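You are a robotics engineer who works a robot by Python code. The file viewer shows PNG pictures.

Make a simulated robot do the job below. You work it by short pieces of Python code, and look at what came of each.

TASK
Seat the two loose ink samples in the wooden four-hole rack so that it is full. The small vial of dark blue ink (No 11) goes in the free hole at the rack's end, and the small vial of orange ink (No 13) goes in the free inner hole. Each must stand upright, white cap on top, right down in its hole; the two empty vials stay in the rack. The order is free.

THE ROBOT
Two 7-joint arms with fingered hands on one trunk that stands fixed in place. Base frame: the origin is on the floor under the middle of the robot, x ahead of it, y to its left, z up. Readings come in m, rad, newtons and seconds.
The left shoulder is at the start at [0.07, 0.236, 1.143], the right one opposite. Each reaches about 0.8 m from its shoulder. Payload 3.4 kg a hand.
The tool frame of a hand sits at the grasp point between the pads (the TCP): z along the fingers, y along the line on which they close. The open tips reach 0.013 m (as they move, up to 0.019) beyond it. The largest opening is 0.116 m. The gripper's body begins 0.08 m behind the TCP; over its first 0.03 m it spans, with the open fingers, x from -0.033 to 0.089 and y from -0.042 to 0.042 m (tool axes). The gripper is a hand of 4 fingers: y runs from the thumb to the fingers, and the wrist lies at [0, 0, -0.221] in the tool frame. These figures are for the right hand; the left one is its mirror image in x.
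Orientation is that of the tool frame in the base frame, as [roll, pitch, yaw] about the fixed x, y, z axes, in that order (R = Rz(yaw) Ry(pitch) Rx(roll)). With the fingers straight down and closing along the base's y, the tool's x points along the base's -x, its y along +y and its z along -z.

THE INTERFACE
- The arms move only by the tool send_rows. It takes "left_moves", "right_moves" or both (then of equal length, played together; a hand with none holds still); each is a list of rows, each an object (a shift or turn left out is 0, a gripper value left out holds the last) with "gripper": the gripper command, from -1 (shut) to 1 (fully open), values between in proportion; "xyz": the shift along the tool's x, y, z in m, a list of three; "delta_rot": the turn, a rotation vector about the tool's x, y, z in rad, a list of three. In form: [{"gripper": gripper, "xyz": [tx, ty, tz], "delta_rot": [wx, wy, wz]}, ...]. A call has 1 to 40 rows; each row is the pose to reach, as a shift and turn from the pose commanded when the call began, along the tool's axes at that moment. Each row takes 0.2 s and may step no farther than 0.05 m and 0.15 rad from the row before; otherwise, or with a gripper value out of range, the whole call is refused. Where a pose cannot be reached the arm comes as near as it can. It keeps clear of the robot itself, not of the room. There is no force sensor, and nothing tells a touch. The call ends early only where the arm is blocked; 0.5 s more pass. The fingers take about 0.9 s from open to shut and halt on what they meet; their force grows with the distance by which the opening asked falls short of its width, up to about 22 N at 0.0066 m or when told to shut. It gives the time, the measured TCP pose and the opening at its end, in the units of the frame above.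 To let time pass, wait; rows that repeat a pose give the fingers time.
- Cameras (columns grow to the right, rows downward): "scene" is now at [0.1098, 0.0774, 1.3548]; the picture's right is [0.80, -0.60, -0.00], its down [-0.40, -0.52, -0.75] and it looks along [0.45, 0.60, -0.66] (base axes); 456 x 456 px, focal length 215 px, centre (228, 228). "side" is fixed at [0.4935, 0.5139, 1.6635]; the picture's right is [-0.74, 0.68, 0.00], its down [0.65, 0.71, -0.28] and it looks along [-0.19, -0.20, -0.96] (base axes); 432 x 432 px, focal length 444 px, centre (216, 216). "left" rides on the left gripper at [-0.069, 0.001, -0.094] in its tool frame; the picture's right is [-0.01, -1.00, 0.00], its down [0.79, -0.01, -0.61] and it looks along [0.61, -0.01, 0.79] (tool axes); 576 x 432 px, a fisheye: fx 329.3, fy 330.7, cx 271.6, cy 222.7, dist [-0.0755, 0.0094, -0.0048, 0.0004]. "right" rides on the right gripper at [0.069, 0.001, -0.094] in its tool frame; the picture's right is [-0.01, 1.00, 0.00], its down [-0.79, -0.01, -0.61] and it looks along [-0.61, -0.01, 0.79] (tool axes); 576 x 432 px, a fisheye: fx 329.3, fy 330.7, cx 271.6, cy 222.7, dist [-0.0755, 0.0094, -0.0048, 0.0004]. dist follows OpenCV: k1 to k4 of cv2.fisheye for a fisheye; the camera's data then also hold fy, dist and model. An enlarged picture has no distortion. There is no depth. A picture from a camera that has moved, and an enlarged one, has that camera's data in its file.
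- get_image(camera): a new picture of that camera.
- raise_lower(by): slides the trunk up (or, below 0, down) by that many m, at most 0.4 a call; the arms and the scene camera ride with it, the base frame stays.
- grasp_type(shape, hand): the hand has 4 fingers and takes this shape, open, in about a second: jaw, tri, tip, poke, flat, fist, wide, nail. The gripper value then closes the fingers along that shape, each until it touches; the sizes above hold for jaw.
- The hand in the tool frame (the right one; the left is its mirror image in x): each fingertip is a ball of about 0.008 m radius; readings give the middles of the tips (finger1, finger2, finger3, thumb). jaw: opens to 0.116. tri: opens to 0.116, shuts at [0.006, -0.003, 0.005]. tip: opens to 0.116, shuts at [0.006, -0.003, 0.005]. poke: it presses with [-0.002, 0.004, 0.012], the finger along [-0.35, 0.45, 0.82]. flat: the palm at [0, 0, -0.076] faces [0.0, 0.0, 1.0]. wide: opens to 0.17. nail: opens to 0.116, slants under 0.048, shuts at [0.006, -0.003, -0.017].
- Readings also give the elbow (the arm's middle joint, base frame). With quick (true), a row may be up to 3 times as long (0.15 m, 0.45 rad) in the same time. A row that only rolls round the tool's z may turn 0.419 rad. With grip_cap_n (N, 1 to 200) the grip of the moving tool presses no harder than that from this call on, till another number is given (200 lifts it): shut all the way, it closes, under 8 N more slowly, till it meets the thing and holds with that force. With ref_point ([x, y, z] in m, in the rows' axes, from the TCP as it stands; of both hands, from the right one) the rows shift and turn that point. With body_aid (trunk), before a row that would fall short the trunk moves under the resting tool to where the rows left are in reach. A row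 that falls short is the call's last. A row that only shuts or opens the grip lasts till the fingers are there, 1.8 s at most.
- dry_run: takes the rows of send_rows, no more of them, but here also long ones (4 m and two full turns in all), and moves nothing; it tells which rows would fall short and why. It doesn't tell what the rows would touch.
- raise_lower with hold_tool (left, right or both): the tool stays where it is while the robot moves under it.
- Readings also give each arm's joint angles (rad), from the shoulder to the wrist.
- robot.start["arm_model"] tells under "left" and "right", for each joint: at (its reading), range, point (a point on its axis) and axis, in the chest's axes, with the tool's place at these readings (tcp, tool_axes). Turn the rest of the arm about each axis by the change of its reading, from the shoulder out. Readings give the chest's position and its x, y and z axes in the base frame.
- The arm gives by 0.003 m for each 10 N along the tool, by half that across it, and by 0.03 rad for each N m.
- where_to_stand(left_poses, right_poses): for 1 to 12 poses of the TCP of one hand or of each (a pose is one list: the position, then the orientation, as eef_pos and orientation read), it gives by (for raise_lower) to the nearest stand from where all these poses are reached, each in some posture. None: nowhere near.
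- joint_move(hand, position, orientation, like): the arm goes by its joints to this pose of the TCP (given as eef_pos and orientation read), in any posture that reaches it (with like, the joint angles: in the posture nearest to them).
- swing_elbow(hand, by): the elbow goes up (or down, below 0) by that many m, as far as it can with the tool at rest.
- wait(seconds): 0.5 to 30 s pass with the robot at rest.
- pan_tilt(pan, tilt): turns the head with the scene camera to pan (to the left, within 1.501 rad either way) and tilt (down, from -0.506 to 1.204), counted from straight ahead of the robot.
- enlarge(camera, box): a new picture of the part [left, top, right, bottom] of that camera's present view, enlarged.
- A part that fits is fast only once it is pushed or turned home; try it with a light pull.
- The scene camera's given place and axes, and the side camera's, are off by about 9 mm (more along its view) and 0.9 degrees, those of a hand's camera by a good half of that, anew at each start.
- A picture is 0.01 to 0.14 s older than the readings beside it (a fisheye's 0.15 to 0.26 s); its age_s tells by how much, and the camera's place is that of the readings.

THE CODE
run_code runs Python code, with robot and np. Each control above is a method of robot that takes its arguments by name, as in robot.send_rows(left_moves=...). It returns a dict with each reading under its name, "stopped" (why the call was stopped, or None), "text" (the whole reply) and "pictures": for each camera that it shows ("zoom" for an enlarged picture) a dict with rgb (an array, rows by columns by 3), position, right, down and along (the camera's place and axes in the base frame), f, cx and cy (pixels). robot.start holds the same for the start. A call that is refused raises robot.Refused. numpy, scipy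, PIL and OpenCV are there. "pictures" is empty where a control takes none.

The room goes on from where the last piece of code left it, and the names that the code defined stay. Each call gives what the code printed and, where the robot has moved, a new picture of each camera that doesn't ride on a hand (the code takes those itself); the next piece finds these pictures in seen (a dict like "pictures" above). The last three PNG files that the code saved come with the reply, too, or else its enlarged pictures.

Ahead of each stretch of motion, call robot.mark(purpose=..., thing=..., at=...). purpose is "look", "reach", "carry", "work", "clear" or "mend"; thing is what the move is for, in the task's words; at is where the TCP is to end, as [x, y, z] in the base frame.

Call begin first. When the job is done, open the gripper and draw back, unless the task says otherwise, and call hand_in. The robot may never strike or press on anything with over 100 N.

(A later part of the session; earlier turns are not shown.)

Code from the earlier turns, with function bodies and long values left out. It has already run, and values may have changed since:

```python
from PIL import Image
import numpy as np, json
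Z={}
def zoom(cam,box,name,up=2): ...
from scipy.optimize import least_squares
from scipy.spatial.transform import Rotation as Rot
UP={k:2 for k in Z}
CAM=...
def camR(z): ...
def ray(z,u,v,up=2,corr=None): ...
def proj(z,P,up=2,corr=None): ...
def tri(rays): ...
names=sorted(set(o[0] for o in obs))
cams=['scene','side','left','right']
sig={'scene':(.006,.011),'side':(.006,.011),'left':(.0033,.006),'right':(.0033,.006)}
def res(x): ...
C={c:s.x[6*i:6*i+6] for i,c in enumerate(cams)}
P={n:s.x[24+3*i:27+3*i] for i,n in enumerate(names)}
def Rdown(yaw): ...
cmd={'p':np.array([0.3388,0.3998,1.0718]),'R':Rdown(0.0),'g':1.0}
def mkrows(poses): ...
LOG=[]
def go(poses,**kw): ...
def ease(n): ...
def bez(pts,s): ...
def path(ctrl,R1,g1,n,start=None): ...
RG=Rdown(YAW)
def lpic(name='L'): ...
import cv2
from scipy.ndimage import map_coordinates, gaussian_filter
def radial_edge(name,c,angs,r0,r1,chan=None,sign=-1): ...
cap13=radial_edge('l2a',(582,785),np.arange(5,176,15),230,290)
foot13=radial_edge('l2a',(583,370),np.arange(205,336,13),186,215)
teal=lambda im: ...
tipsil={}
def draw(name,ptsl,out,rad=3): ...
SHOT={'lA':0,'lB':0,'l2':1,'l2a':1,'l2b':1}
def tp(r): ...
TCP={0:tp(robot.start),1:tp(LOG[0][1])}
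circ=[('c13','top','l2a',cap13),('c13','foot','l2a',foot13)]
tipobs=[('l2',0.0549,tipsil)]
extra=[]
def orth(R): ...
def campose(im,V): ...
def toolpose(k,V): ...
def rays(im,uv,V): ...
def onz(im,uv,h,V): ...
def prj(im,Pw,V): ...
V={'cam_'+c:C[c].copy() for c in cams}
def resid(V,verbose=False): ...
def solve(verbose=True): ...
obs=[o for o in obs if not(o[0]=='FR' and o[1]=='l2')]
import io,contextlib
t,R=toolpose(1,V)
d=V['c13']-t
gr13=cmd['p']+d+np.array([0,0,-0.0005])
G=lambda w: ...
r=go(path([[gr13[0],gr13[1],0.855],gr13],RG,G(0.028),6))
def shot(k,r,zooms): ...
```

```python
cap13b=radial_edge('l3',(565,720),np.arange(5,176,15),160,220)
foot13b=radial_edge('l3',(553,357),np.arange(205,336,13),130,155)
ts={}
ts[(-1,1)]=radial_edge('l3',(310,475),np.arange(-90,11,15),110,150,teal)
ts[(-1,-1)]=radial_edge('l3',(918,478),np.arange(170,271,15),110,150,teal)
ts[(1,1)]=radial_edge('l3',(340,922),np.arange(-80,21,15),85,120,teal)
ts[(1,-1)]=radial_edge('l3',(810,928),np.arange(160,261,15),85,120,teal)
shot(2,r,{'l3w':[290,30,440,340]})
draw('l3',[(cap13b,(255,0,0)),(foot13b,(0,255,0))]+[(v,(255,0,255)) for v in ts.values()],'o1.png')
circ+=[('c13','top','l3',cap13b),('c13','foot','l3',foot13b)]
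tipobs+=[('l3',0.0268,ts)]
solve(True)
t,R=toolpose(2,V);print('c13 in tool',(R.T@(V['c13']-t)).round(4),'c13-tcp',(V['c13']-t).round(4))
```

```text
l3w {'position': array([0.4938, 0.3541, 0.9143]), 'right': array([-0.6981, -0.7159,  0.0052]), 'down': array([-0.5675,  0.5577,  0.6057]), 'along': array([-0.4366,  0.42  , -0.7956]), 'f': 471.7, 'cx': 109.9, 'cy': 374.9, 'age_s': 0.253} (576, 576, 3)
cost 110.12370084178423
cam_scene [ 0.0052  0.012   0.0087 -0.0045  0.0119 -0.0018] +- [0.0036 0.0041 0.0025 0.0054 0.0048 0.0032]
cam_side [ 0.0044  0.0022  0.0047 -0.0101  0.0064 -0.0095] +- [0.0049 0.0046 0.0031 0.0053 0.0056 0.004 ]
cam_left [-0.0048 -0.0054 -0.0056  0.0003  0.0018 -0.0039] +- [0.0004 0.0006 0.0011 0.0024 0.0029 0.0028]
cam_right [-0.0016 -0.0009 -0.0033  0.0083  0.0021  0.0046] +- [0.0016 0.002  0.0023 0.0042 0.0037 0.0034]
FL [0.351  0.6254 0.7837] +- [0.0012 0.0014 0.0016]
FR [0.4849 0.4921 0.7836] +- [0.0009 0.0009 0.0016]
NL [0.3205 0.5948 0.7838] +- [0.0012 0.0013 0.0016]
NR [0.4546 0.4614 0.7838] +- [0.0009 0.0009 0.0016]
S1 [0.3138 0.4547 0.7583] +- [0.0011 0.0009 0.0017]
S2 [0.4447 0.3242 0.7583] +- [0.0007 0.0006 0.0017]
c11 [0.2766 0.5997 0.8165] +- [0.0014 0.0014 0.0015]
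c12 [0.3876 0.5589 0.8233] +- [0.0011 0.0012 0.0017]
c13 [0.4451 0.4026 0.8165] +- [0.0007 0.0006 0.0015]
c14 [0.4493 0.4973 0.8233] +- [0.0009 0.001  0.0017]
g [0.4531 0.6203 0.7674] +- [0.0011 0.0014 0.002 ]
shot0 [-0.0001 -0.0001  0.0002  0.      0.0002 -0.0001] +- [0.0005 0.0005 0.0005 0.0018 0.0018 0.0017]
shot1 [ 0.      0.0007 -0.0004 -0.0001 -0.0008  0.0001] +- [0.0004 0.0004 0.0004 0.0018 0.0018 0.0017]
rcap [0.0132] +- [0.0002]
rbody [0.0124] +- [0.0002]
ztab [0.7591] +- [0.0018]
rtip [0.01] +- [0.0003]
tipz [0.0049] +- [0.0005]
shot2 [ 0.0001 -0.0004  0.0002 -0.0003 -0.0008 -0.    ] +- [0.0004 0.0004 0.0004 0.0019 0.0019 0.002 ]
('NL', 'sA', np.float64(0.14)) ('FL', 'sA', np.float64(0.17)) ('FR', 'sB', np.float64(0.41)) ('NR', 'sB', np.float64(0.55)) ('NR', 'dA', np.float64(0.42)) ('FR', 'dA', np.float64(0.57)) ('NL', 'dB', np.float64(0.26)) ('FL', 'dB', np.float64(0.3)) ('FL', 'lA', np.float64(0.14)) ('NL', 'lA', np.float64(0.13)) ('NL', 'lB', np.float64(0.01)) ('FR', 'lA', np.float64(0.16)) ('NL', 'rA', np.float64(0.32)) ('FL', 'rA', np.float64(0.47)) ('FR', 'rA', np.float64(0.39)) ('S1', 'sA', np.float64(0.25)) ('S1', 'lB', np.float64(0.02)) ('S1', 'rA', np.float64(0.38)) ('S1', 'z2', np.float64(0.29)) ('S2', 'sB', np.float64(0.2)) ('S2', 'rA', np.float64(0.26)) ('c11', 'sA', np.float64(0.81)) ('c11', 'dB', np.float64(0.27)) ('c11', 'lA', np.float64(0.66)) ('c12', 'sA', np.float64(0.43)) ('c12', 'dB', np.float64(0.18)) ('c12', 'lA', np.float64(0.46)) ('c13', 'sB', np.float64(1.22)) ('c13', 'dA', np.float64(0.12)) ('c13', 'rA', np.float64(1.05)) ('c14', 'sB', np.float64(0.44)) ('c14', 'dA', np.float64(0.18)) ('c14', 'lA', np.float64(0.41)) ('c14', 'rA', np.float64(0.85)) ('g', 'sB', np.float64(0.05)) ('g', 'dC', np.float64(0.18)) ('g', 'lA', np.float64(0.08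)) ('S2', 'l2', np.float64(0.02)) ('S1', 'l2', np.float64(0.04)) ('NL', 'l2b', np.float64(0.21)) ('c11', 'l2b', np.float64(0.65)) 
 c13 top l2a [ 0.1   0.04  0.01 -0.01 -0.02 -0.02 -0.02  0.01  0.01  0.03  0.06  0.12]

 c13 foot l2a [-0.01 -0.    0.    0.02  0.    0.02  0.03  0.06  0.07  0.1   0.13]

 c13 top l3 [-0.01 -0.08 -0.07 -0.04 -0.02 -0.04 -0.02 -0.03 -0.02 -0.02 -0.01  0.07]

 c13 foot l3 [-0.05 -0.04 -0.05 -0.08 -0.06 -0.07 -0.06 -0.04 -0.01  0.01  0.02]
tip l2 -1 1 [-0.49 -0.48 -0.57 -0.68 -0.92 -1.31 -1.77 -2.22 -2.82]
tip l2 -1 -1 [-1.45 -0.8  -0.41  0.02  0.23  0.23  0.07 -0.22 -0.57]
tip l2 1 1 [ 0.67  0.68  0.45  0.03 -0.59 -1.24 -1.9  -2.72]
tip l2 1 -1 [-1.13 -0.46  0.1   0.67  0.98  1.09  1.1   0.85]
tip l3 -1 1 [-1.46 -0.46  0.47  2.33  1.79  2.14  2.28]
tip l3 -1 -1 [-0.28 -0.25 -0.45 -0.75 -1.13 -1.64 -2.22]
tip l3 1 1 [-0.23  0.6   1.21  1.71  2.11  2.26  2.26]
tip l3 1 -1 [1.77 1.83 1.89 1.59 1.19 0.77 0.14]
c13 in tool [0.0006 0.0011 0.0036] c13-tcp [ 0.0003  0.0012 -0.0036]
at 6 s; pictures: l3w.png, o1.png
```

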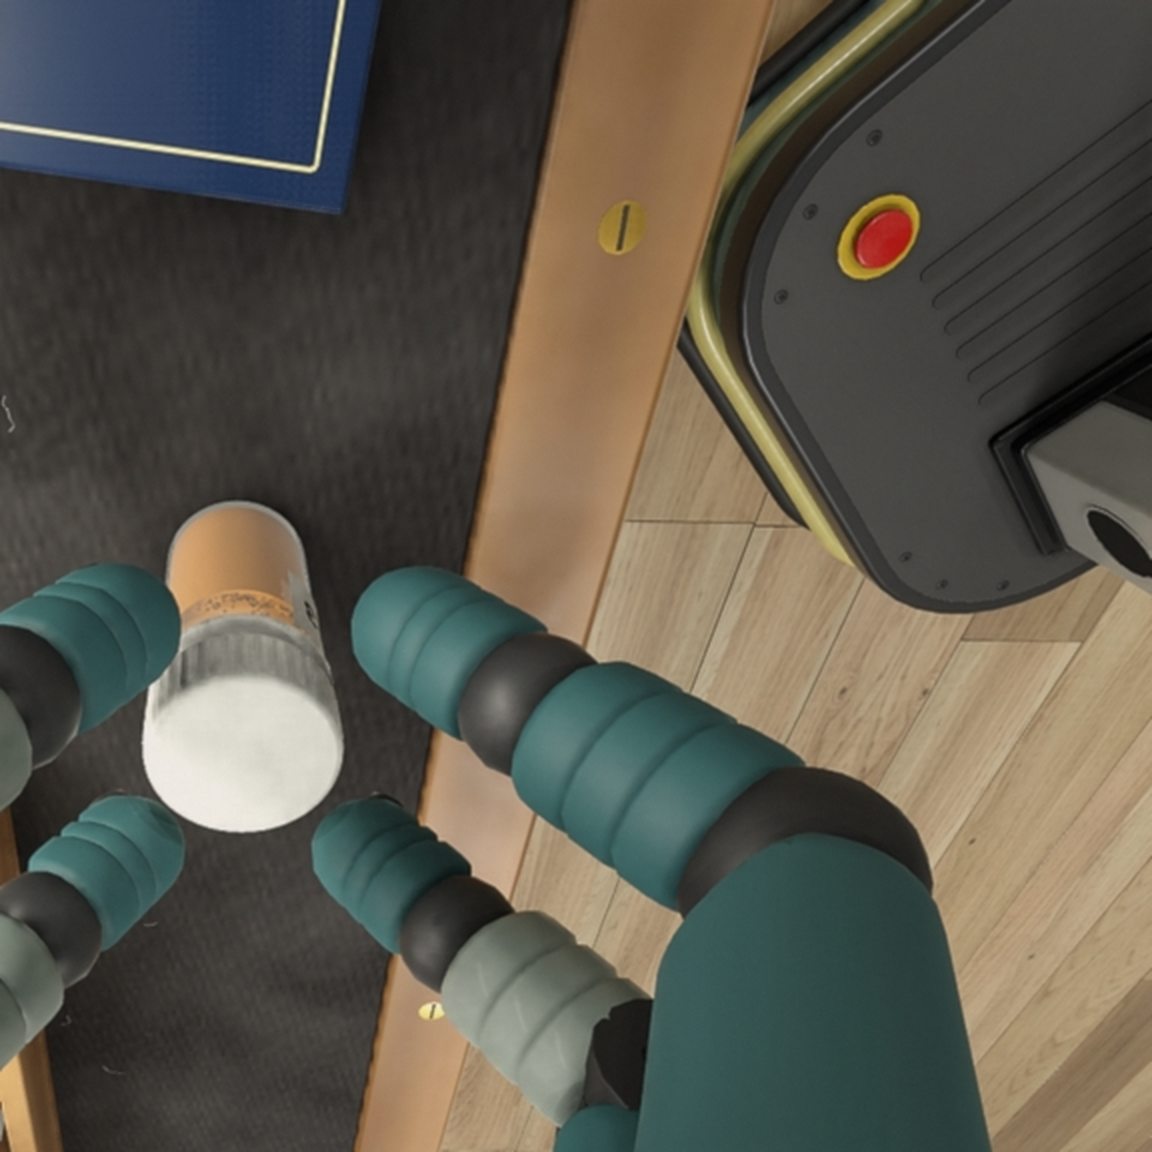

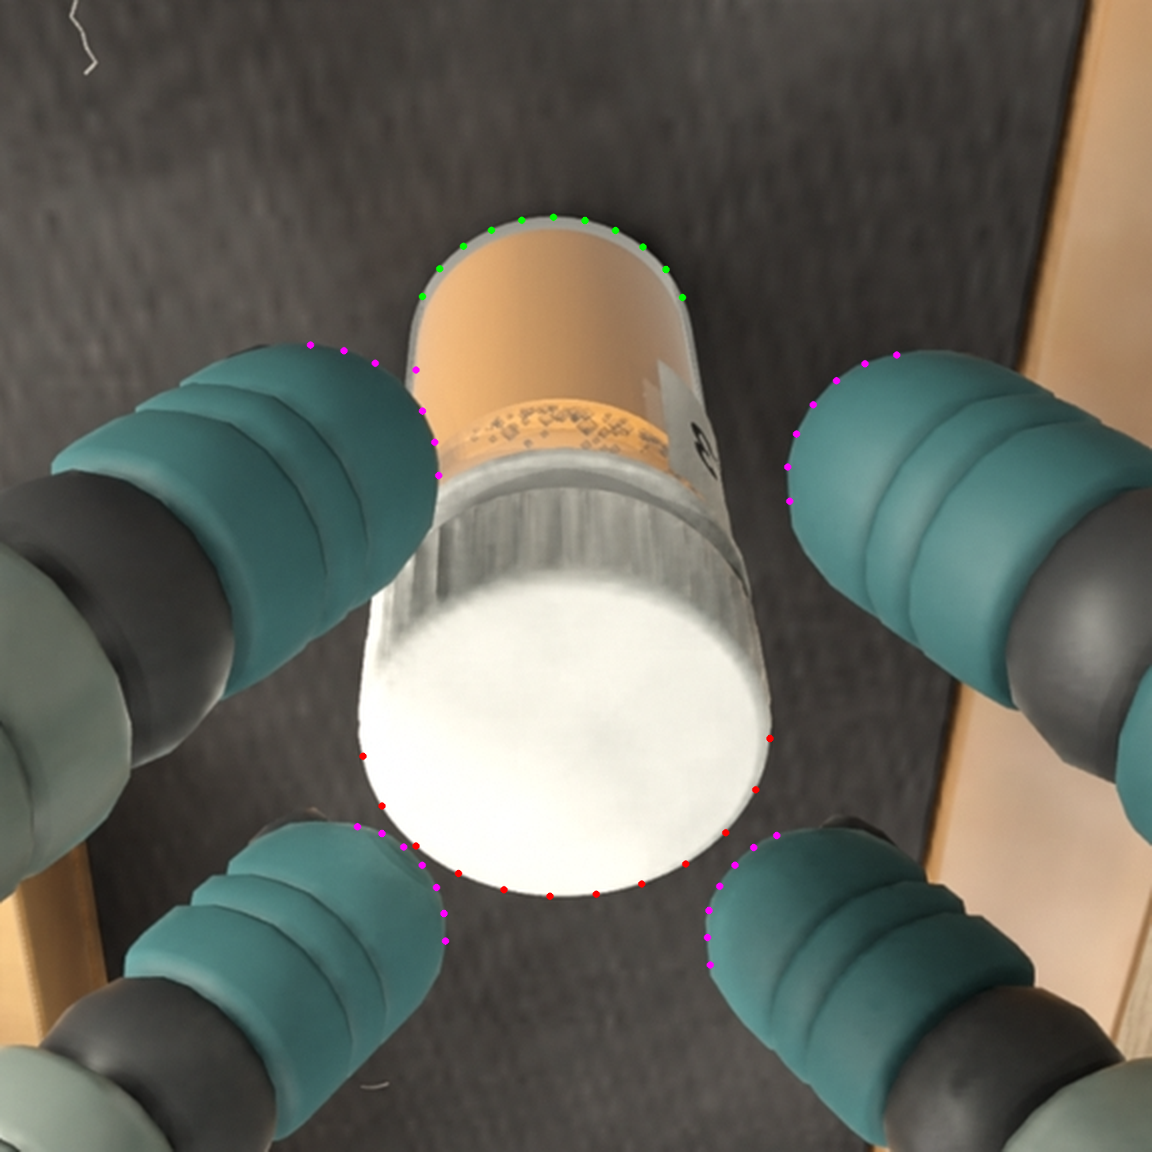

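```python
d_=robot.dry_run(left_moves=[{'xyz':[0,0,0]}]);print(d_['text'])
print({k:v for k,v in d_.items() if k not in('text','pictures')})
shot(2,r,{'l3b':[190,110,370,290]})
zoom('scene',[222,228,272,278],'s3')
```

```text
every row is in reach
left fingertips at the last pose, as now bent (base frame): [[0.473, 0.404, 0.815], [0.447, 0.431, 0.815], [0.417, 0.401, 0.814], [0.443, 0.374, 0.814]]
{'stopped': None, 'every row is in reach': '', 'left fingertips at the last pose, as now bent (base frame)': [[0.473, 0.404, 0.815], [0.447, 0.431, 0.815], [0.417, 0.401, 0.814], [0.443, 0.374, 0.814]]}
l3b {'position': array([0.4938, 0.3541, 0.9143]), 'right': array([-0.6981, -0.7159,  0.0052]), 'down': array([-0.5675,  0.5577,  0.6057]), 'along': array([-0.4366,  0.42  , -0.7956]), 'f': 968.6, 'cx': 259.0, 'cy': 364.2, 'age_s': 0.253} (576, 576, 3)
s3 {'position': array([0.1105, 0.0774, 1.3547]), 'right': array([ 0.7965, -0.6046, -0.0011]), 'down': array([-0.3991, -0.5245, -0.752 ]), 'along': array([ 0.4541,  0.5994, -0.6591]), 'f': 1962.1, 'cx': 54.7, 'cy': 0.0, 'age_s': 0.032} (456, 456, 3)
at 6 s; pictures: scene, side, l3b.png, s3.png
```

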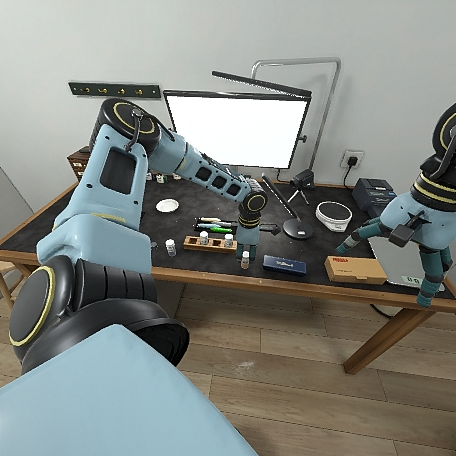

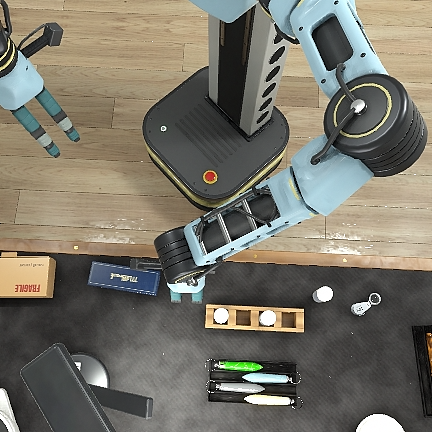

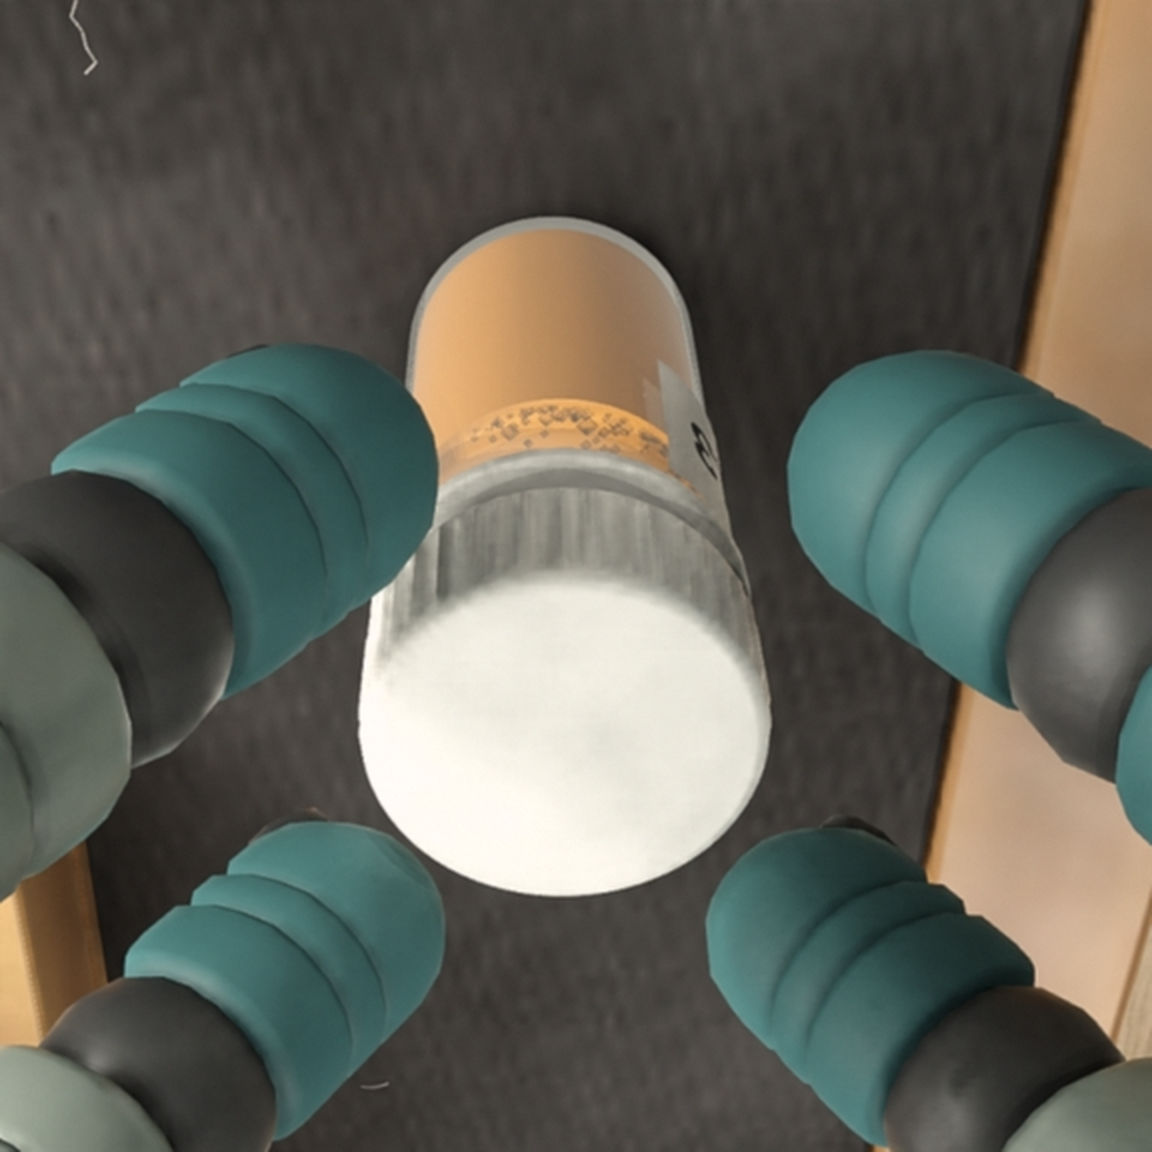

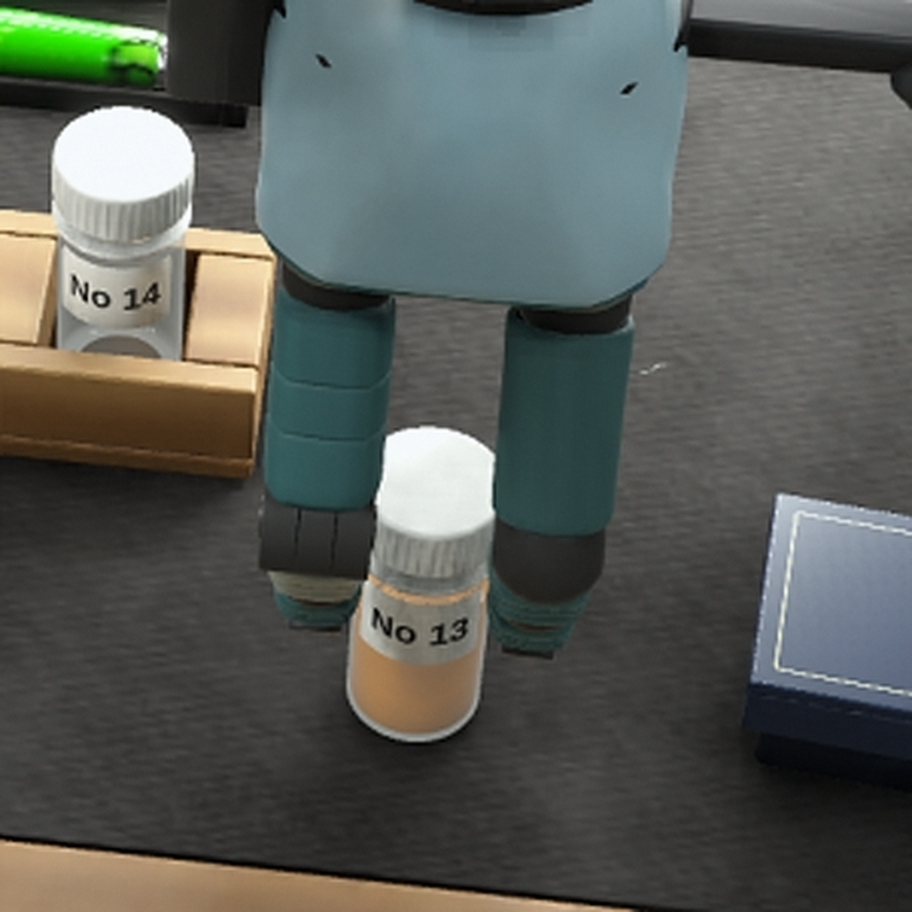

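```python
r=robot.wait(seconds=0.5);print(r['text'])
shot(3,r,{'l4':[190,110,370,290]})
```

```text
time_s: 6.4
left_eef_pos: [0.4449, 0.4015, 0.8199]
left_orientation: [-3.139, 0.002, 2.359]
left_gripper_width: 0.0265
left_shape: tri
left_fingertips: [[-0.0184, 0.0212, 0.0052], [0.0194, 0.0217, 0.0048], [0.0196, -0.0221, 0.0045], [-0.0188, -0.0221, 0.0047]]
left_joint angles: [-0.885, 2.091, 0.346, 1.73, 1.855, -0.946, 1.171]
left_elbow: [0.1969, 0.4656, 1.2123]
right_eef_pos: [0.4653, 0.0918, 1.0543]
right_orientation: [-3.14, -0.004, -3.139]
right_gripper_width: 0.1158
right_shape: jaw
right_fingertips: [[0.0194, 0.0658, 0.0044], [-0.0182, 0.0663, 0.0049], [-0.0186, -0.0663, 0.0054], [0.0183, -0.0663, 0.0043]]
right_joint angles: [1.768, -0.124, -1.375, 1.054, -1.482, 1.813, 2.779]
right_elbow: [0.3314, -0.1721, 1.201]
trunk travel left (down, up): [-0.65, 0.29]
chest position: [0.0037, 0.0022, 1.1421]
chest axes: [[1.0, 0.0, -0.0028], [0.0, 1.0, -0.0019], [0.0028, 0.0019, 1.0]]
head pan, tilt: [0.922, 0.717]
l4 {'position': array([0.4939, 0.3537, 0.9142]), 'right': array([-0.6984, -0.7156,  0.0048]), 'down': array([-0.5676,  0.5579,  0.6054]), 'along': array([-0.436 ,  0.4201, -0.7959]), 'f': 968.6, 'cx': 259.0, 'cy': 364.2, 'age_s': 0.23} (576, 576, 3)
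at 6 s; pictures: scene, side, l4.png
```

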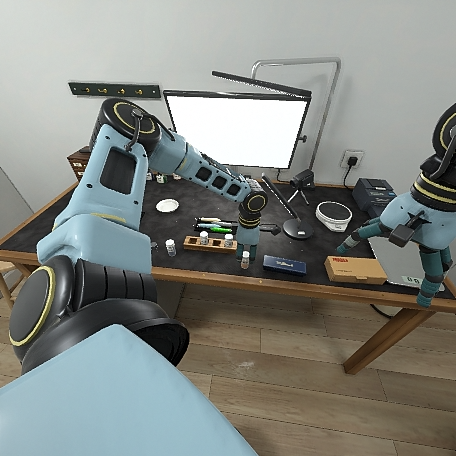

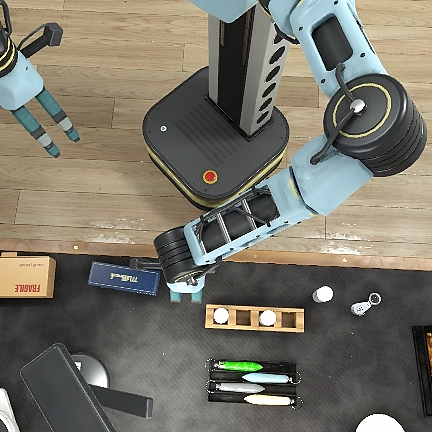

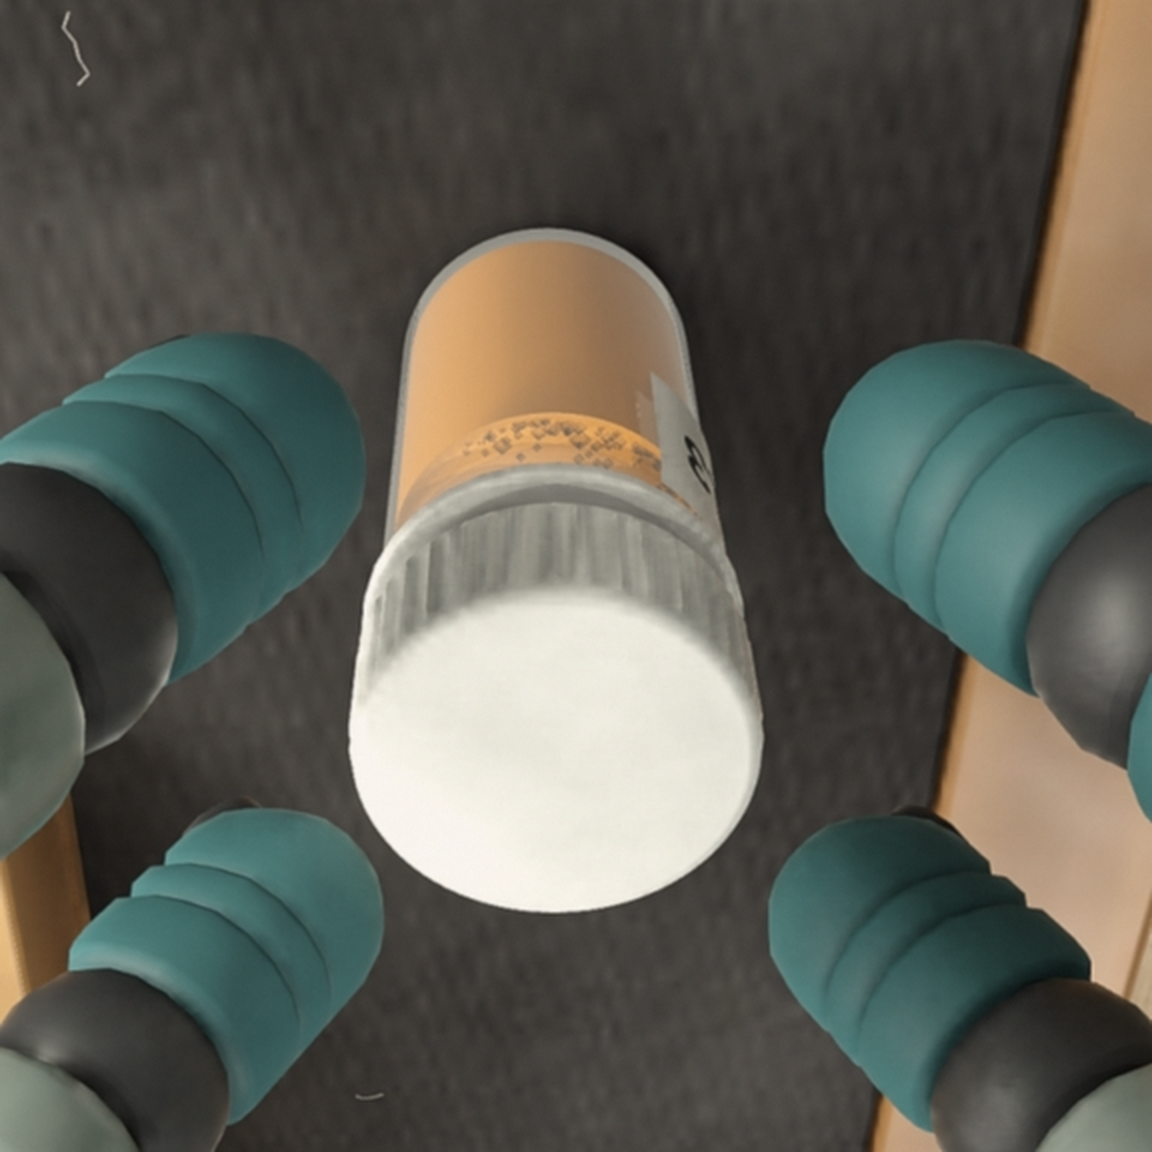

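```python
circ=[c for c in circ if c[2]!='l3'];tipobs=[t_ for t_ in tipobs if t_[0]!='l3']
cap13b=radial_edge('l4',(556,738),np.arange(5,176,15),160,220)
foot13b=radial_edge('l4',(547,369),np.arange(205,336,13),130,155)
ts={}
ts[(-1,1)]=radial_edge('l4',(235,463),np.arange(-90,11,15),110,145,teal)
ts[(-1,-1)]=radial_edge('l4',(954,468),np.arange(170,271,15),110,150,teal)
ts[(1,1)]=radial_edge('l4',(280,910),np.arange(-80,21,15),85,120,teal)
ts[(1,-1)]=radial_edge('l4',(872,916),np.arange(160,261,15),85,120,teal)
shot(3,r,{'l4w':[290,30,440,340],'l4x':[170,330,330,420]})
draw('l4',[(cap13b,(255,0,0)),(foot13b,(0,255,0))]+[(v,(255,0,255)) for v in ts.values()],'o1.png')
circ+=[('c13','top','l4',cap13b),('c13','foot','l4',foot13b)]
tipobs+=[('l4',0.0266,ts)]
solve(True)
t,R=toolpose(3,V);print('c13 in tool',(R.T@(V['c13']-t)).round(4),'c13-tcp',(V['c13']-t).round(4))
```

```text
l4w {'position': array([0.4939, 0.3537, 0.9142]), 'right': array([-0.6984, -0.7156,  0.0048]), 'down': array([-0.5676,  0.5579,  0.6054]), 'along': array([-0.436 ,  0.4201, -0.7959]), 'f': 471.7, 'cx': 109.9, 'cy': 374.9, 'age_s': 0.23} (576, 576, 3)
l4x {'position': array([0.4939, 0.3537, 0.9142]), 'right': array([-0.6984, -0.7156,  0.0048]), 'down': array([-0.5676,  0.5579,  0.6054]), 'along': array([-0.436 ,  0.4201, -0.7959]), 'f': 965.7, 'cx': 370.4, 'cy': -234.7, 'age_s': 0.23} (576, 576, 3)
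cost 56.122025102211865
cam_scene [ 0.0052  0.0093  0.0078 -0.0027  0.0136 -0.0005] +- [0.0036 0.0039 0.0025 0.0052 0.0048 0.0031]
cam_side [ 0.0039  0.0014  0.0023 -0.01    0.0061 -0.0073] +- [0.0048 0.0045 0.003  0.0053 0.0055 0.0039]
cam_left [-0.0043 -0.003  -0.0097  0.0015 -0.0001 -0.0024] +- [0.0004 0.0005 0.001  0.0024 0.0029 0.0026]
cam_right [-0.0013  0.0008 -0.0056  0.0073  0.0027  0.0076] +- [0.0016 0.002  0.0024 0.0042 0.0038 0.0034]
FL [0.3526 0.6243 0.7894] +- [0.0011 0.0014 0.0015]
FR [0.4857 0.4912 0.7893] +- [0.0008 0.0009 0.0015]
NL [0.3222 0.5939 0.7895] +- [0.0011 0.0013 0.0015]
NR [0.4555 0.4607 0.7894] +- [0.0008 0.0009 0.0015]
S1 [0.3152 0.4543 0.764 ] +- [0.001  0.0009 0.0015]
S2 [0.4452 0.324  0.764 ] +- [0.0007 0.0006 0.0015]
c11 [0.2784 0.5987 0.8221] +- [0.0013 0.0014 0.0014]
c12 [0.3889 0.558  0.8287] +- [0.001  0.0012 0.0016]
c13 [0.4458 0.4021 0.8221] +- [0.0006 0.0006 0.0013]
c14 [0.4503 0.4965 0.8287] +- [0.0009 0.001  0.0016]
g [0.4543 0.619  0.7733] +- [0.001  0.0014 0.0019]
shot0 [-0.0001 -0.0002  0.     -0.0007  0.0004  0.0001] +- [0.0005 0.0005 0.0005 0.0018 0.0018 0.0017]
shot1 [ 0.      0.0011 -0.      0.0004 -0.0005 -0.    ] +- [0.0004 0.0005 0.0004 0.0018 0.0018 0.0017]
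rcap [0.0131] +- [0.0002]
rbody [0.0123] +- [0.0002]
ztab [0.7648] +- [0.0017]
rtip [0.0074] +- [0.0002]
tipz [0.0051] +- [0.0005]
shot2 [ 0. -0. -0.  0.  0.  0.] +- [0.0005 0.0005 0.0005 0.002  0.002  0.002 ]
shot3 [ 0.0001 -0.0006  0.     -0.0001 -0.0007 -0.    ] +- [0.0004 0.0005 0.0004 0.0019 0.0019 0.002 ]
('NL', 'sA', np.float64(0.16)) ('FL', 'sA', np.float64(0.14)) ('FR', 'sB', np.float64(0.38)) ('NR', 'sB', np.float64(0.53)) ('NR', 'dA', np.float64(0.41)) ('FR', 'dA', np.float64(0.55)) ('NL', 'dB', np.float64(0.25)) ('FL', 'dB', np.float64(0.28)) ('FL', 'lA', np.float64(0.12)) ('NL', 'lA', np.float64(0.12)) ('NL', 'lB', np.float64(0.04)) ('FR', 'lA', np.float64(0.1)) ('NL', 'rA', np.float64(0.36)) ('FL', 'rA', np.float64(0.47)) ('FR', 'rA', np.float64(0.37)) ('S1', 'sA', np.float64(0.27)) ('S1', 'lB', np.float64(0.01)) ('S1', 'rA', np.float64(0.49)) ('S1', 'z2', np.float64(0.29)) ('S2', 'sB', np.float64(0.19)) ('S2', 'rA', np.float64(0.28)) ('c11', 'sA', np.float64(0.76)) ('c11', 'dB', np.float64(0.24)) ('c11', 'lA', np.float64(0.62)) ('c12', 'sA', np.float64(0.41)) ('c12', 'dB', np.float64(0.19)) ('c12', 'lA', np.float64(0.47)) ('c13', 'sB', np.float64(1.15)) ('c13', 'dA', np.float64(0.18)) ('c13', 'rA', np.float64(0.94)) ('c14', 'sB', np.float64(0.43)) ('c14', 'dA', np.float64(0.17)) ('c14', 'lA', np.float64(0.47)) ('c14', 'rA', np.float64(0.87)) ('g', 'sB', np.float64(0.04)) ('g', 'dC', np.float64(0.16)) ('g', 'lA', np.float64(0.06)) ('S2', 'l2', np.float64(0.04)) ('S1', 'l2', np.float64(0.06)) ('NL', 'l2b', np.float64(0.13)) ('c11', 'l2b', np.float64(0.67)) 
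 c13 top l2a [ 0.1   0.04  0.01 -0.01 -0.03 -0.03 -0.04 -0.01 -0.01  0.    0.03  0.09]

 c13 foot l2a [ 0.    0.    0.    0.01 -0.01  0.01  0.01  0.03  0.05  0.08  0.11]

 c13 top l4 [-0.02 -0.06 -0.07 -0.03 -0.03 -0.02 -0.    0.   -0.    0.01  0.02  0.08]

 c13 foot l4 [-0.04 -0.04 -0.06 -0.06 -0.07 -0.03 -0.06 -0.03 -0.    0.04  0.04]
tip l2 -1 1 [ 0.92  0.71  0.49  0.35  0.18 -0.03 -0.18 -0.21 -0.3 ]
tip l2 -1 -1 [0.33 0.42 0.39 0.54 0.63 0.63 0.61 0.58 0.61]
tip l2 1 1 [ 0.83  0.78  0.6   0.37  0.06 -0.12 -0.18 -0.3 ]
tip l2 1 -1 [0.68 0.72 0.75 0.92 0.95 0.9  0.89 0.74]
tip l4 -1 1 [-1.06 -1.01 -0.82 -0.53 -0.24  0.15  0.55]
tip l4 -1 -1 [-0.35 -0.75 -1.08 -1.32 -1.42 -1.41 -1.28]
tip l4 1 1 [-0.9  -0.68 -0.49 -0.33  0.05  0.24  0.71]
tip l4 1 -1 [ 0.05 -0.6  -0.92 -1.23 -1.42 -1.38 -1.24]
c13 in tool [ 0.0003  0.0014 -0.0022] c13-tcp [0.0008 0.0012 0.0022]
at 6 s; pictures: l4w.png, l4x.png, o1.png
```

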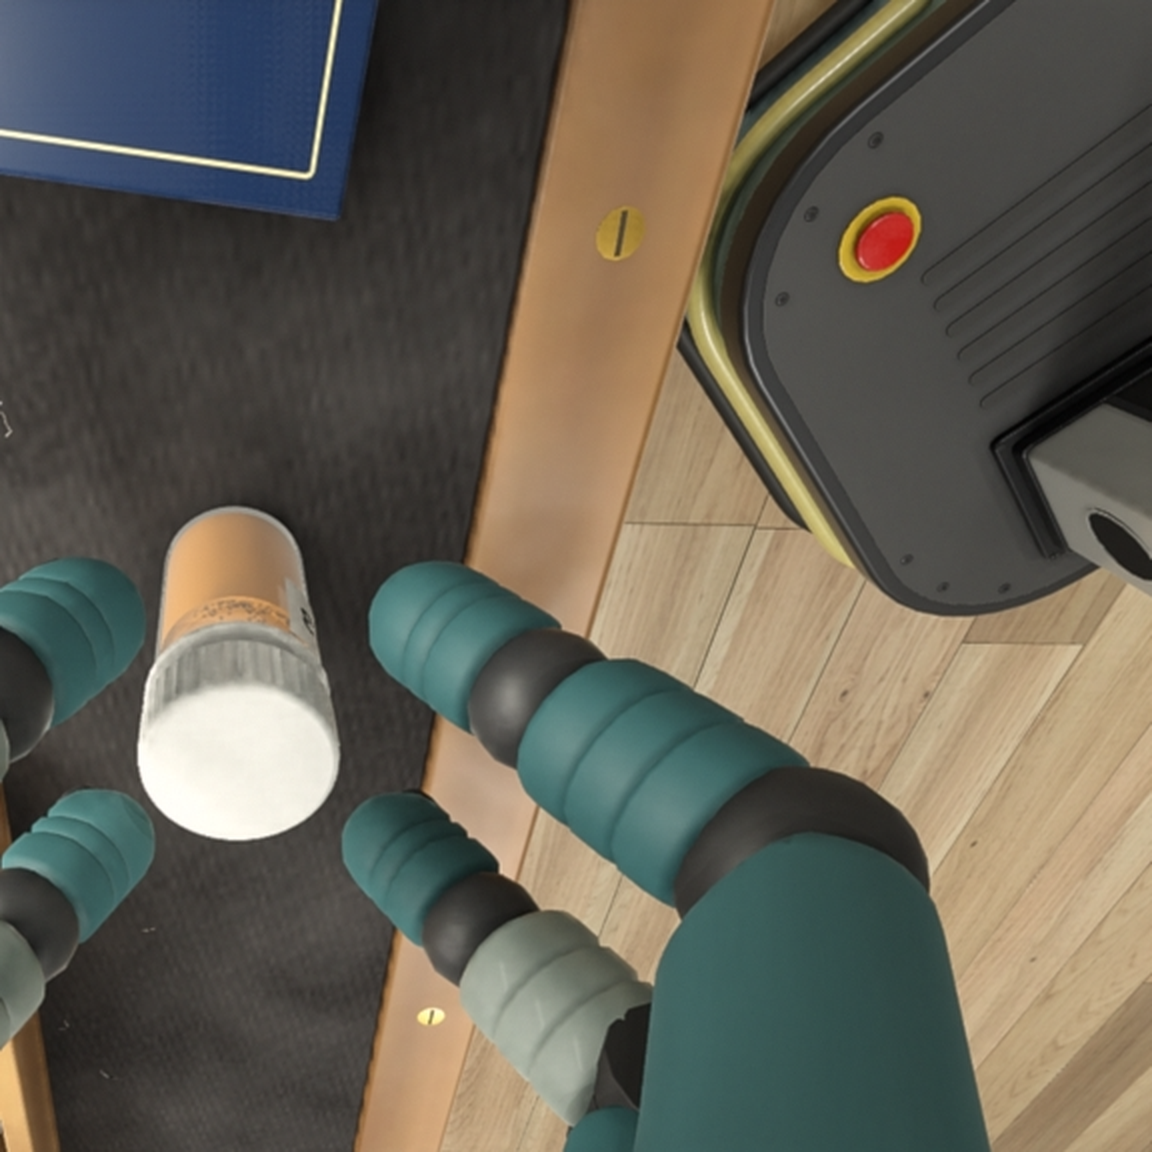

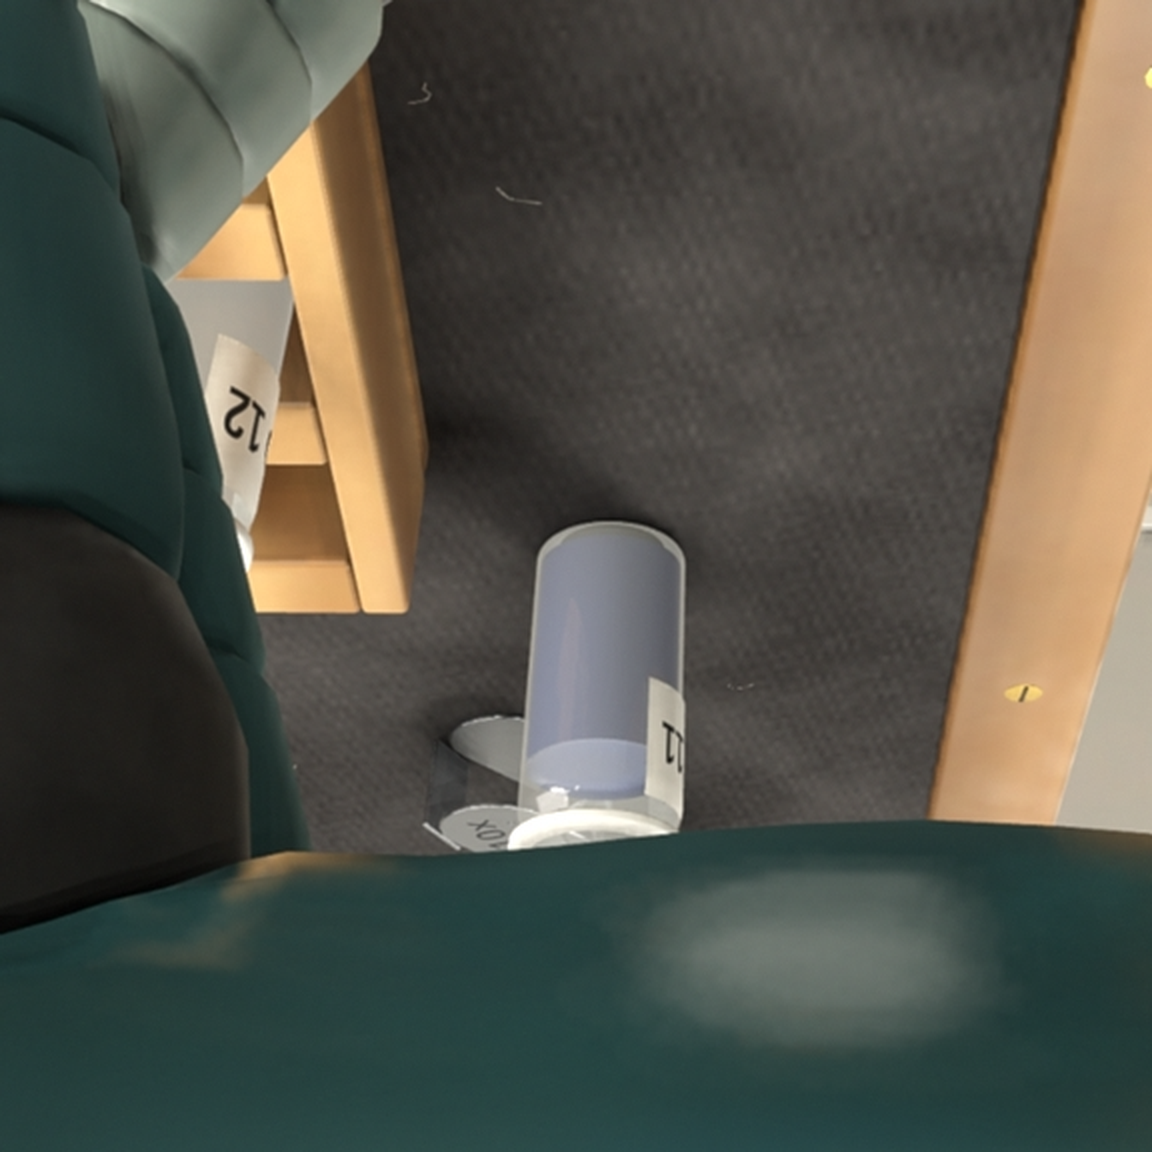

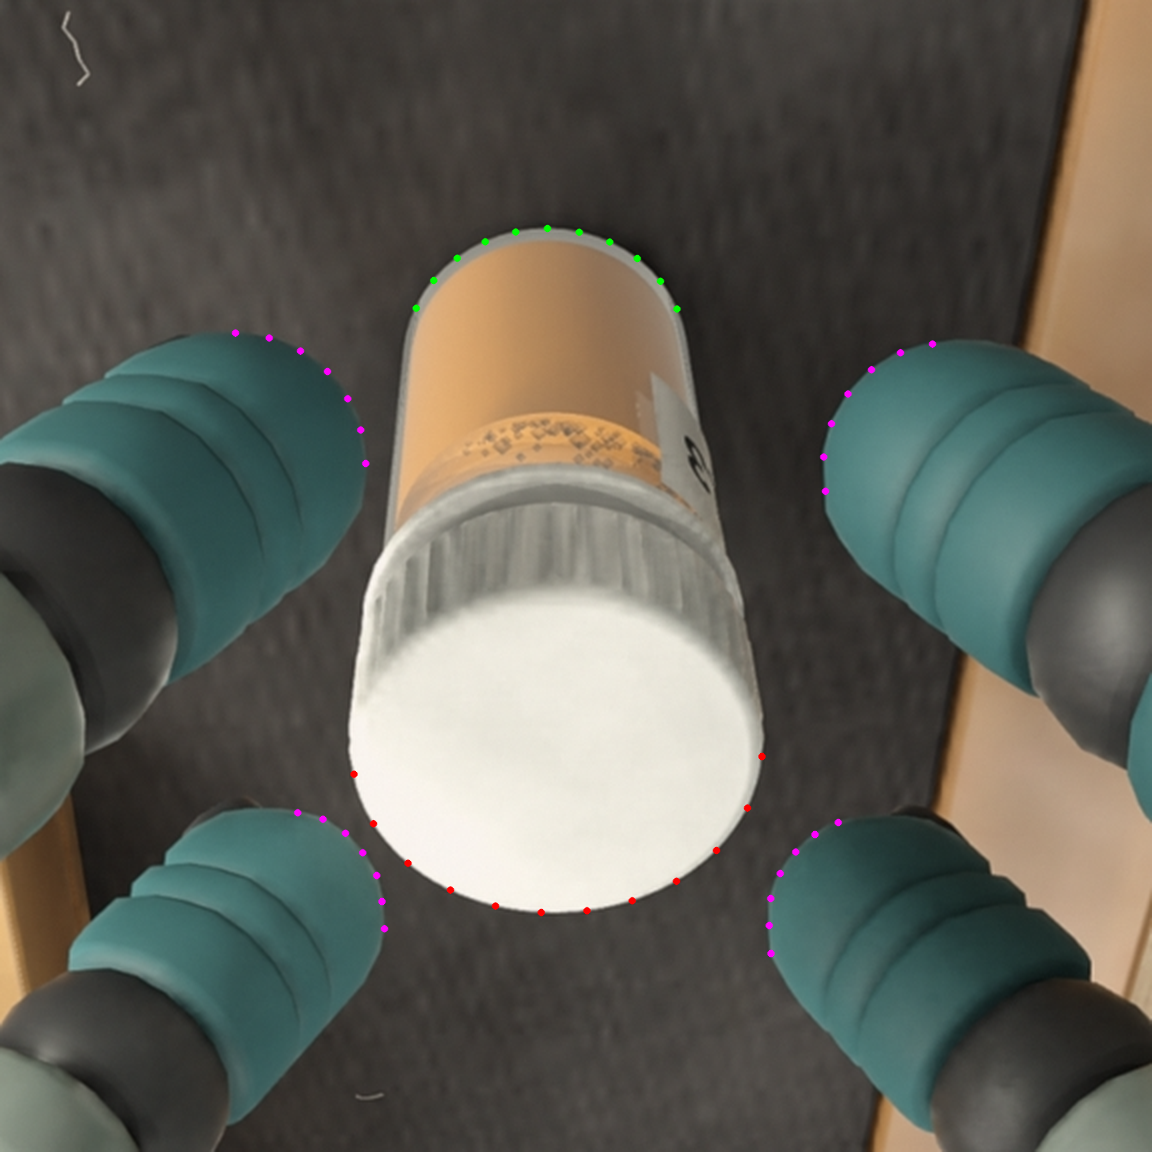

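```python
obs+=[('S2','l4w',620,233),('S1','l4w',431,1016),('NL','l4x',406,613)]
# per-finger slack for the tip outlines
tipobs2=tipobs;tipobs=[]
for im,wd,sil in tipobs2: V['tip_'+im]=np.zeros(8)
def tipres(V,verbose):
    r=[]
    for im,wd,sil in tipobs2:
        t,R=toolpose(SHOT[im],V);o=V['tip_'+im].reshape(4,2)
        for i,((sx,sy),pts) in enumerate(sil.items()):
            c=t+R@np.array([sx*0.019,sy*(wd/2+0.008)+o[i,0],V['tipz'][0]+o[i,1]])
            p,d=rays(im,pts,V);e=np.linalg.norm(np.cross(d,c-p),axis=1)-V['rtip'][0];r+=list(e/0.0003)
        r+=list(o.ravel()/0.0007)
    return r
extra.append(tipres)
solve(False)
t,R=toolpose(3,V);d=V['c13']-t;print('c13 in tool',(R.T@d).round(4),'c13-tcp',d.round(4))
```

```text
cost 41.883744757690984
cam_scene [ 0.0048  0.0109  0.0083 -0.0025  0.0131 -0.0007] +- [0.0036 0.0039 0.0024 0.0051 0.0048 0.0033]
cam_side [ 0.0043  0.0015  0.0031 -0.0104  0.0064 -0.0078] +- [0.0049 0.0045 0.003  0.0052 0.0055 0.0041]
cam_left [-0.0043 -0.0035 -0.0079  0.0016 -0.0002 -0.0037] +- [0.0005 0.0005 0.0011 0.0022 0.003  0.0029]
cam_right [-0.0011 -0.0002 -0.0049  0.0076  0.0025  0.0069] +- [0.0015 0.002  0.0024 0.0042 0.0038 0.0035]
FL [0.3519 0.6251 0.7873] +- [0.0012 0.0013 0.0015]
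FR [0.4852 0.4918 0.7873] +- [0.0008 0.001  0.0015]
NL [0.3214 0.5946 0.7874] +- [0.0011 0.0012 0.0015]
NR [0.4549 0.4612 0.7874] +- [0.0009 0.0009 0.0015]
S1 [0.3145 0.4547 0.7619] +- [0.001  0.0009 0.0015]
S2 [0.4447 0.3245 0.7619] +- [0.0006 0.0006 0.0015]
c11 [0.2776 0.5994 0.8202] +- [0.0013 0.0013 0.0014]
c12 [0.3882 0.5586 0.8267] +- [0.0011 0.0012 0.0016]
c13 [0.4453 0.4026 0.8202] +- [0.0006 0.0007 0.0014]
c14 [0.4497 0.4971 0.8268] +- [0.0009 0.001  0.0016]
g [0.4537 0.6198 0.7713] +- [0.0011 0.0014 0.0019]
shot0 [-0.0001 -0.0001  0.0001 -0.0004  0.0003 -0.0003] +- [0.0005 0.0005 0.0005 0.0018 0.0018 0.0016]
shot1 [-0.      0.001  -0.0001  0.0002 -0.0004 -0.0004] +- [0.0004 0.0005 0.0004 0.0016 0.0017 0.0015]
rcap [0.0131] +- [0.0002]
rbody [0.0123] +- [0.0002]
ztab [0.7627] +- [0.0017]
rtip [0.0077] +- [0.0002]
tipz [0.005] +- [0.0005]
shot2 [-0. -0. -0. -0. -0. -0.] +- [0.0005 0.0005 0.0005 0.002  0.002  0.002 ]
shot3 [ 0.0002 -0.0006  0.     -0.0002 -0.0004  0.001 ] +- [0.0004 0.0005 0.0004 0.0016 0.0017 0.0015]
tip_l2 [0.0003 0.001  0.0004 0.001  0.0004 0.0016 0.0006 0.0016] +- [0.0004 0.0006 0.0004 0.0006 0.0004 0.0005 0.0004 0.0005]
tip_l4 [-0.0003 -0.0022 -0.0005 -0.0021 -0.0002 -0.0007 -0.0007 -0.0009] +- [0.0004 0.0007 0.0004 0.0006 0.0004 0.0005 0.0004 0.0005]
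c13 in tool [ 0.0011  0.0014 -0.0003] c13-tcp [0.0002 0.0017 0.0003]
at 6 s; pictures: none, as the robot has not moved
```

```python
def mount(im,k):
    t,R=TCP[k];z=Z[im];return R.T@(np.array(z['position'])-t),R.T@orth(camR(z))
for im,k in(('lA',0),('l2',1),('l3',2),('l4',3)):
    m=mount(im,k);print(im,m[0].round(4),Rot.from_matrix(m[1]).as_rotvec().round(4))
MP=(mount('lA',0)[0]+mount('l4',3)[0])/2
MR=Rot.from_matrix([mount('lA',0)[1],mount('l4',3)[1]]).mean().as_matrix()
def tcp_from(im):
    z=Z[im];R=orth(camR(z))@MR.T;return np.array(z['position'])-R@MP,R
for im,k in(('lA',0),('l2',1),('l3',2),('l4',3)): TCP[k]=tcp_from(im);print(k,TCP[k][0].round(4))
def shot(k,zooms):
    V['shot%d'%k]=np.zeros(6)
    for nm,box in zooms.items():
        zoom('left',box,nm);UP[nm]=2;CAM[nm]='left';SHOT[nm]=k
    TCP[k]=tcp_from(nm)
solve(False)
t,R=toolpose(3,V);d=V['c13']-t;print('c13 in tool',(R.T@d).round(4),'c13-tcp',d.round(4))
```

```text
lA [-0.0695 -0.0001 -0.0935] [-0.506   0.512  -1.5198]
l2 [-0.0701  0.0016 -0.093 ] [-0.507   0.5153 -1.52  ]
l3 [-0.0687  0.0003 -0.0943] [-0.5083  0.5146 -1.5167]
l4 [-0.0686  0.0004 -0.0942] [-0.5072  0.5153 -1.5181]
0 [0.3394 0.3998 1.0718]
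1 [0.443  0.3979 0.8767]
2 [0.4444 0.4024 0.8205]
3 [0.4446 0.402  0.8203]
cost 26.670013785145507
cam_scene [ 0.005   0.0101  0.0082 -0.0024  0.0137 -0.0003] +- [0.0036 0.0039 0.0024 0.0051 0.0048 0.0032]
cam_side [ 0.0041  0.0018  0.0023 -0.0107  0.0062 -0.007 ] +- [0.0048 0.0045 0.003  0.0053 0.0055 0.0039]
cam_left [-0.005  -0.0037 -0.0088  0.0019 -0.0004 -0.0029] +- [0.0005 0.0005 0.0009 0.0022 0.003  0.0026]
cam_right [-0.0012  0.0004 -0.005   0.0071  0.0023  0.0078] +- [0.0015 0.002  0.0024 0.0042 0.0038 0.0034]
FL [0.3529 0.6255 0.7877] +- [0.0011 0.0013 0.0014]
FR [0.4862 0.4921 0.7876] +- [0.0008 0.0009 0.0014]
NL [0.3224 0.595  0.7878] +- [0.0011 0.0012 0.0014]
NR [0.4559 0.4615 0.7878] +- [0.0008 0.0009 0.0014]
S1 [0.3154 0.4551 0.7622] +- [0.0009 0.0009 0.0014]
S2 [0.4456 0.3246 0.7622] +- [0.0006 0.0006 0.0014]
c11 [0.2786 0.5998 0.8206] +- [0.0013 0.0013 0.0013]
c12 [0.3892 0.559  0.8271] +- [0.001  0.0012 0.0015]
c13 [0.4462 0.4028 0.8206] +- [0.0006 0.0007 0.0013]
c14 [0.4507 0.4974 0.8272] +- [0.0008 0.001  0.0015]
g [0.4548 0.6201 0.7716] +- [0.001  0.0014 0.0018]
shot0 [-0.0001 -0.0003  0.0001 -0.0009  0.0001 -0.0004] +- [0.0005 0.0005 0.0005 0.0018 0.0018 0.0016]
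shot1 [-0.      0.0012 -0.0001  0.0002 -0.0005 -0.0005] +- [0.0004 0.0005 0.0004 0.0016 0.0017 0.0015]
rcap [0.0132] +- [0.0002]
rbody [0.0123] +- [0.0002]
ztab [0.763] +- [0.0016]
rtip [0.0077] +- [0.0002]
tipz [0.005] +- [0.0005]
shot2 [ 0.  0. -0. -0.  0.  0.] +- [0.0005 0.0005 0.0005 0.002  0.002  0.002 ]
shot3 [ 0.0001 -0.0005 -0.     -0.0001 -0.0004  0.0009] +- [0.0004 0.0005 0.0004 0.0016 0.0017 0.0015]
tip_l2 [-0.0002 -0.0003 -0.0001 -0.0006 -0.0002  0.0003  0.0002  0.0001] +- [0.0004 0.0005 0.0004 0.0005 0.0004 0.0004 0.0004 0.0004]
tip_l4 [ 0.0003 -0.0002 -0.0003 -0.0001  0.0003  0.0005 -0.0003  0.0003] +- [0.0003 0.0005 0.0004 0.0005 0.0003 0.0004 0.0003 0.0004]
c13 in tool [-0.0001  0.0019 -0.0002] c13-tcp [0.0014 0.0013 0.0002]
at 6 s; pictures: none, as the robot has not moved
```

```python
p=cmd['p']+np.array([0.0014,0.0013,-0.0006])
robot.mark(purpose='reach',thing='small vial of orange ink (No 13)',at=[0.446,0.4028,0.8198])
r=go([(p,RG,cmd['g']),(p,RG,cmd['g']),(p,RG,-1.0),(p,RG,-1.0),(p,RG,-1.0)],grip_cap_n=7)
shot(4,{'l5':[190,110,370,290]})
zoom('scene',[222,228,272,278],'s5')
```

```text
stopped None t 8.6
pos [0.446, 0.404, 0.8173] err [-0.0014 -0.0012 -0.0006] roterr(base) [-0.0032  0.0004  0.0048]
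width 0.0 tips [[-0.0187, 0.008, 0.0046], [0.0189, 0.0061, 0.0048], [0.0189, -0.0051, 0.0038], [-0.0191, -0.0036, 0.0055]]
joints [-0.894, 2.093, 0.351, 1.716, 1.861, -0.944, 1.161] elbow [0.1985, 0.4649, 1.2102] chest [0.0037, 0.0022, 1.1421]
l5 {'position': array([0.4956, 0.3566, 0.9134]), 'right': array([-0.6974, -0.7167,  0.0048]), 'down': array([-0.5688,  0.5575,  0.6046]), 'along': array([-0.4361,  0.419 , -0.7964]), 'f': 968.6, 'cx': 259.0, 'cy': 364.2, 'age_s': 0.243} (576, 576, 3)
s5 {'position': array([0.1107, 0.0773, 1.3547]), 'right': array([ 0.7965, -0.6046, -0.0012]), 'down': array([-0.3992, -0.5245, -0.752 ]), 'along': array([ 0.454 ,  0.5995, -0.6591]), 'f': 1962.1, 'cx': 54.7, 'cy': 0.0, 'age_s': 0.022} (456, 456, 3)
at 9 s; pictures: scene, side, l5.png, s5.png
```

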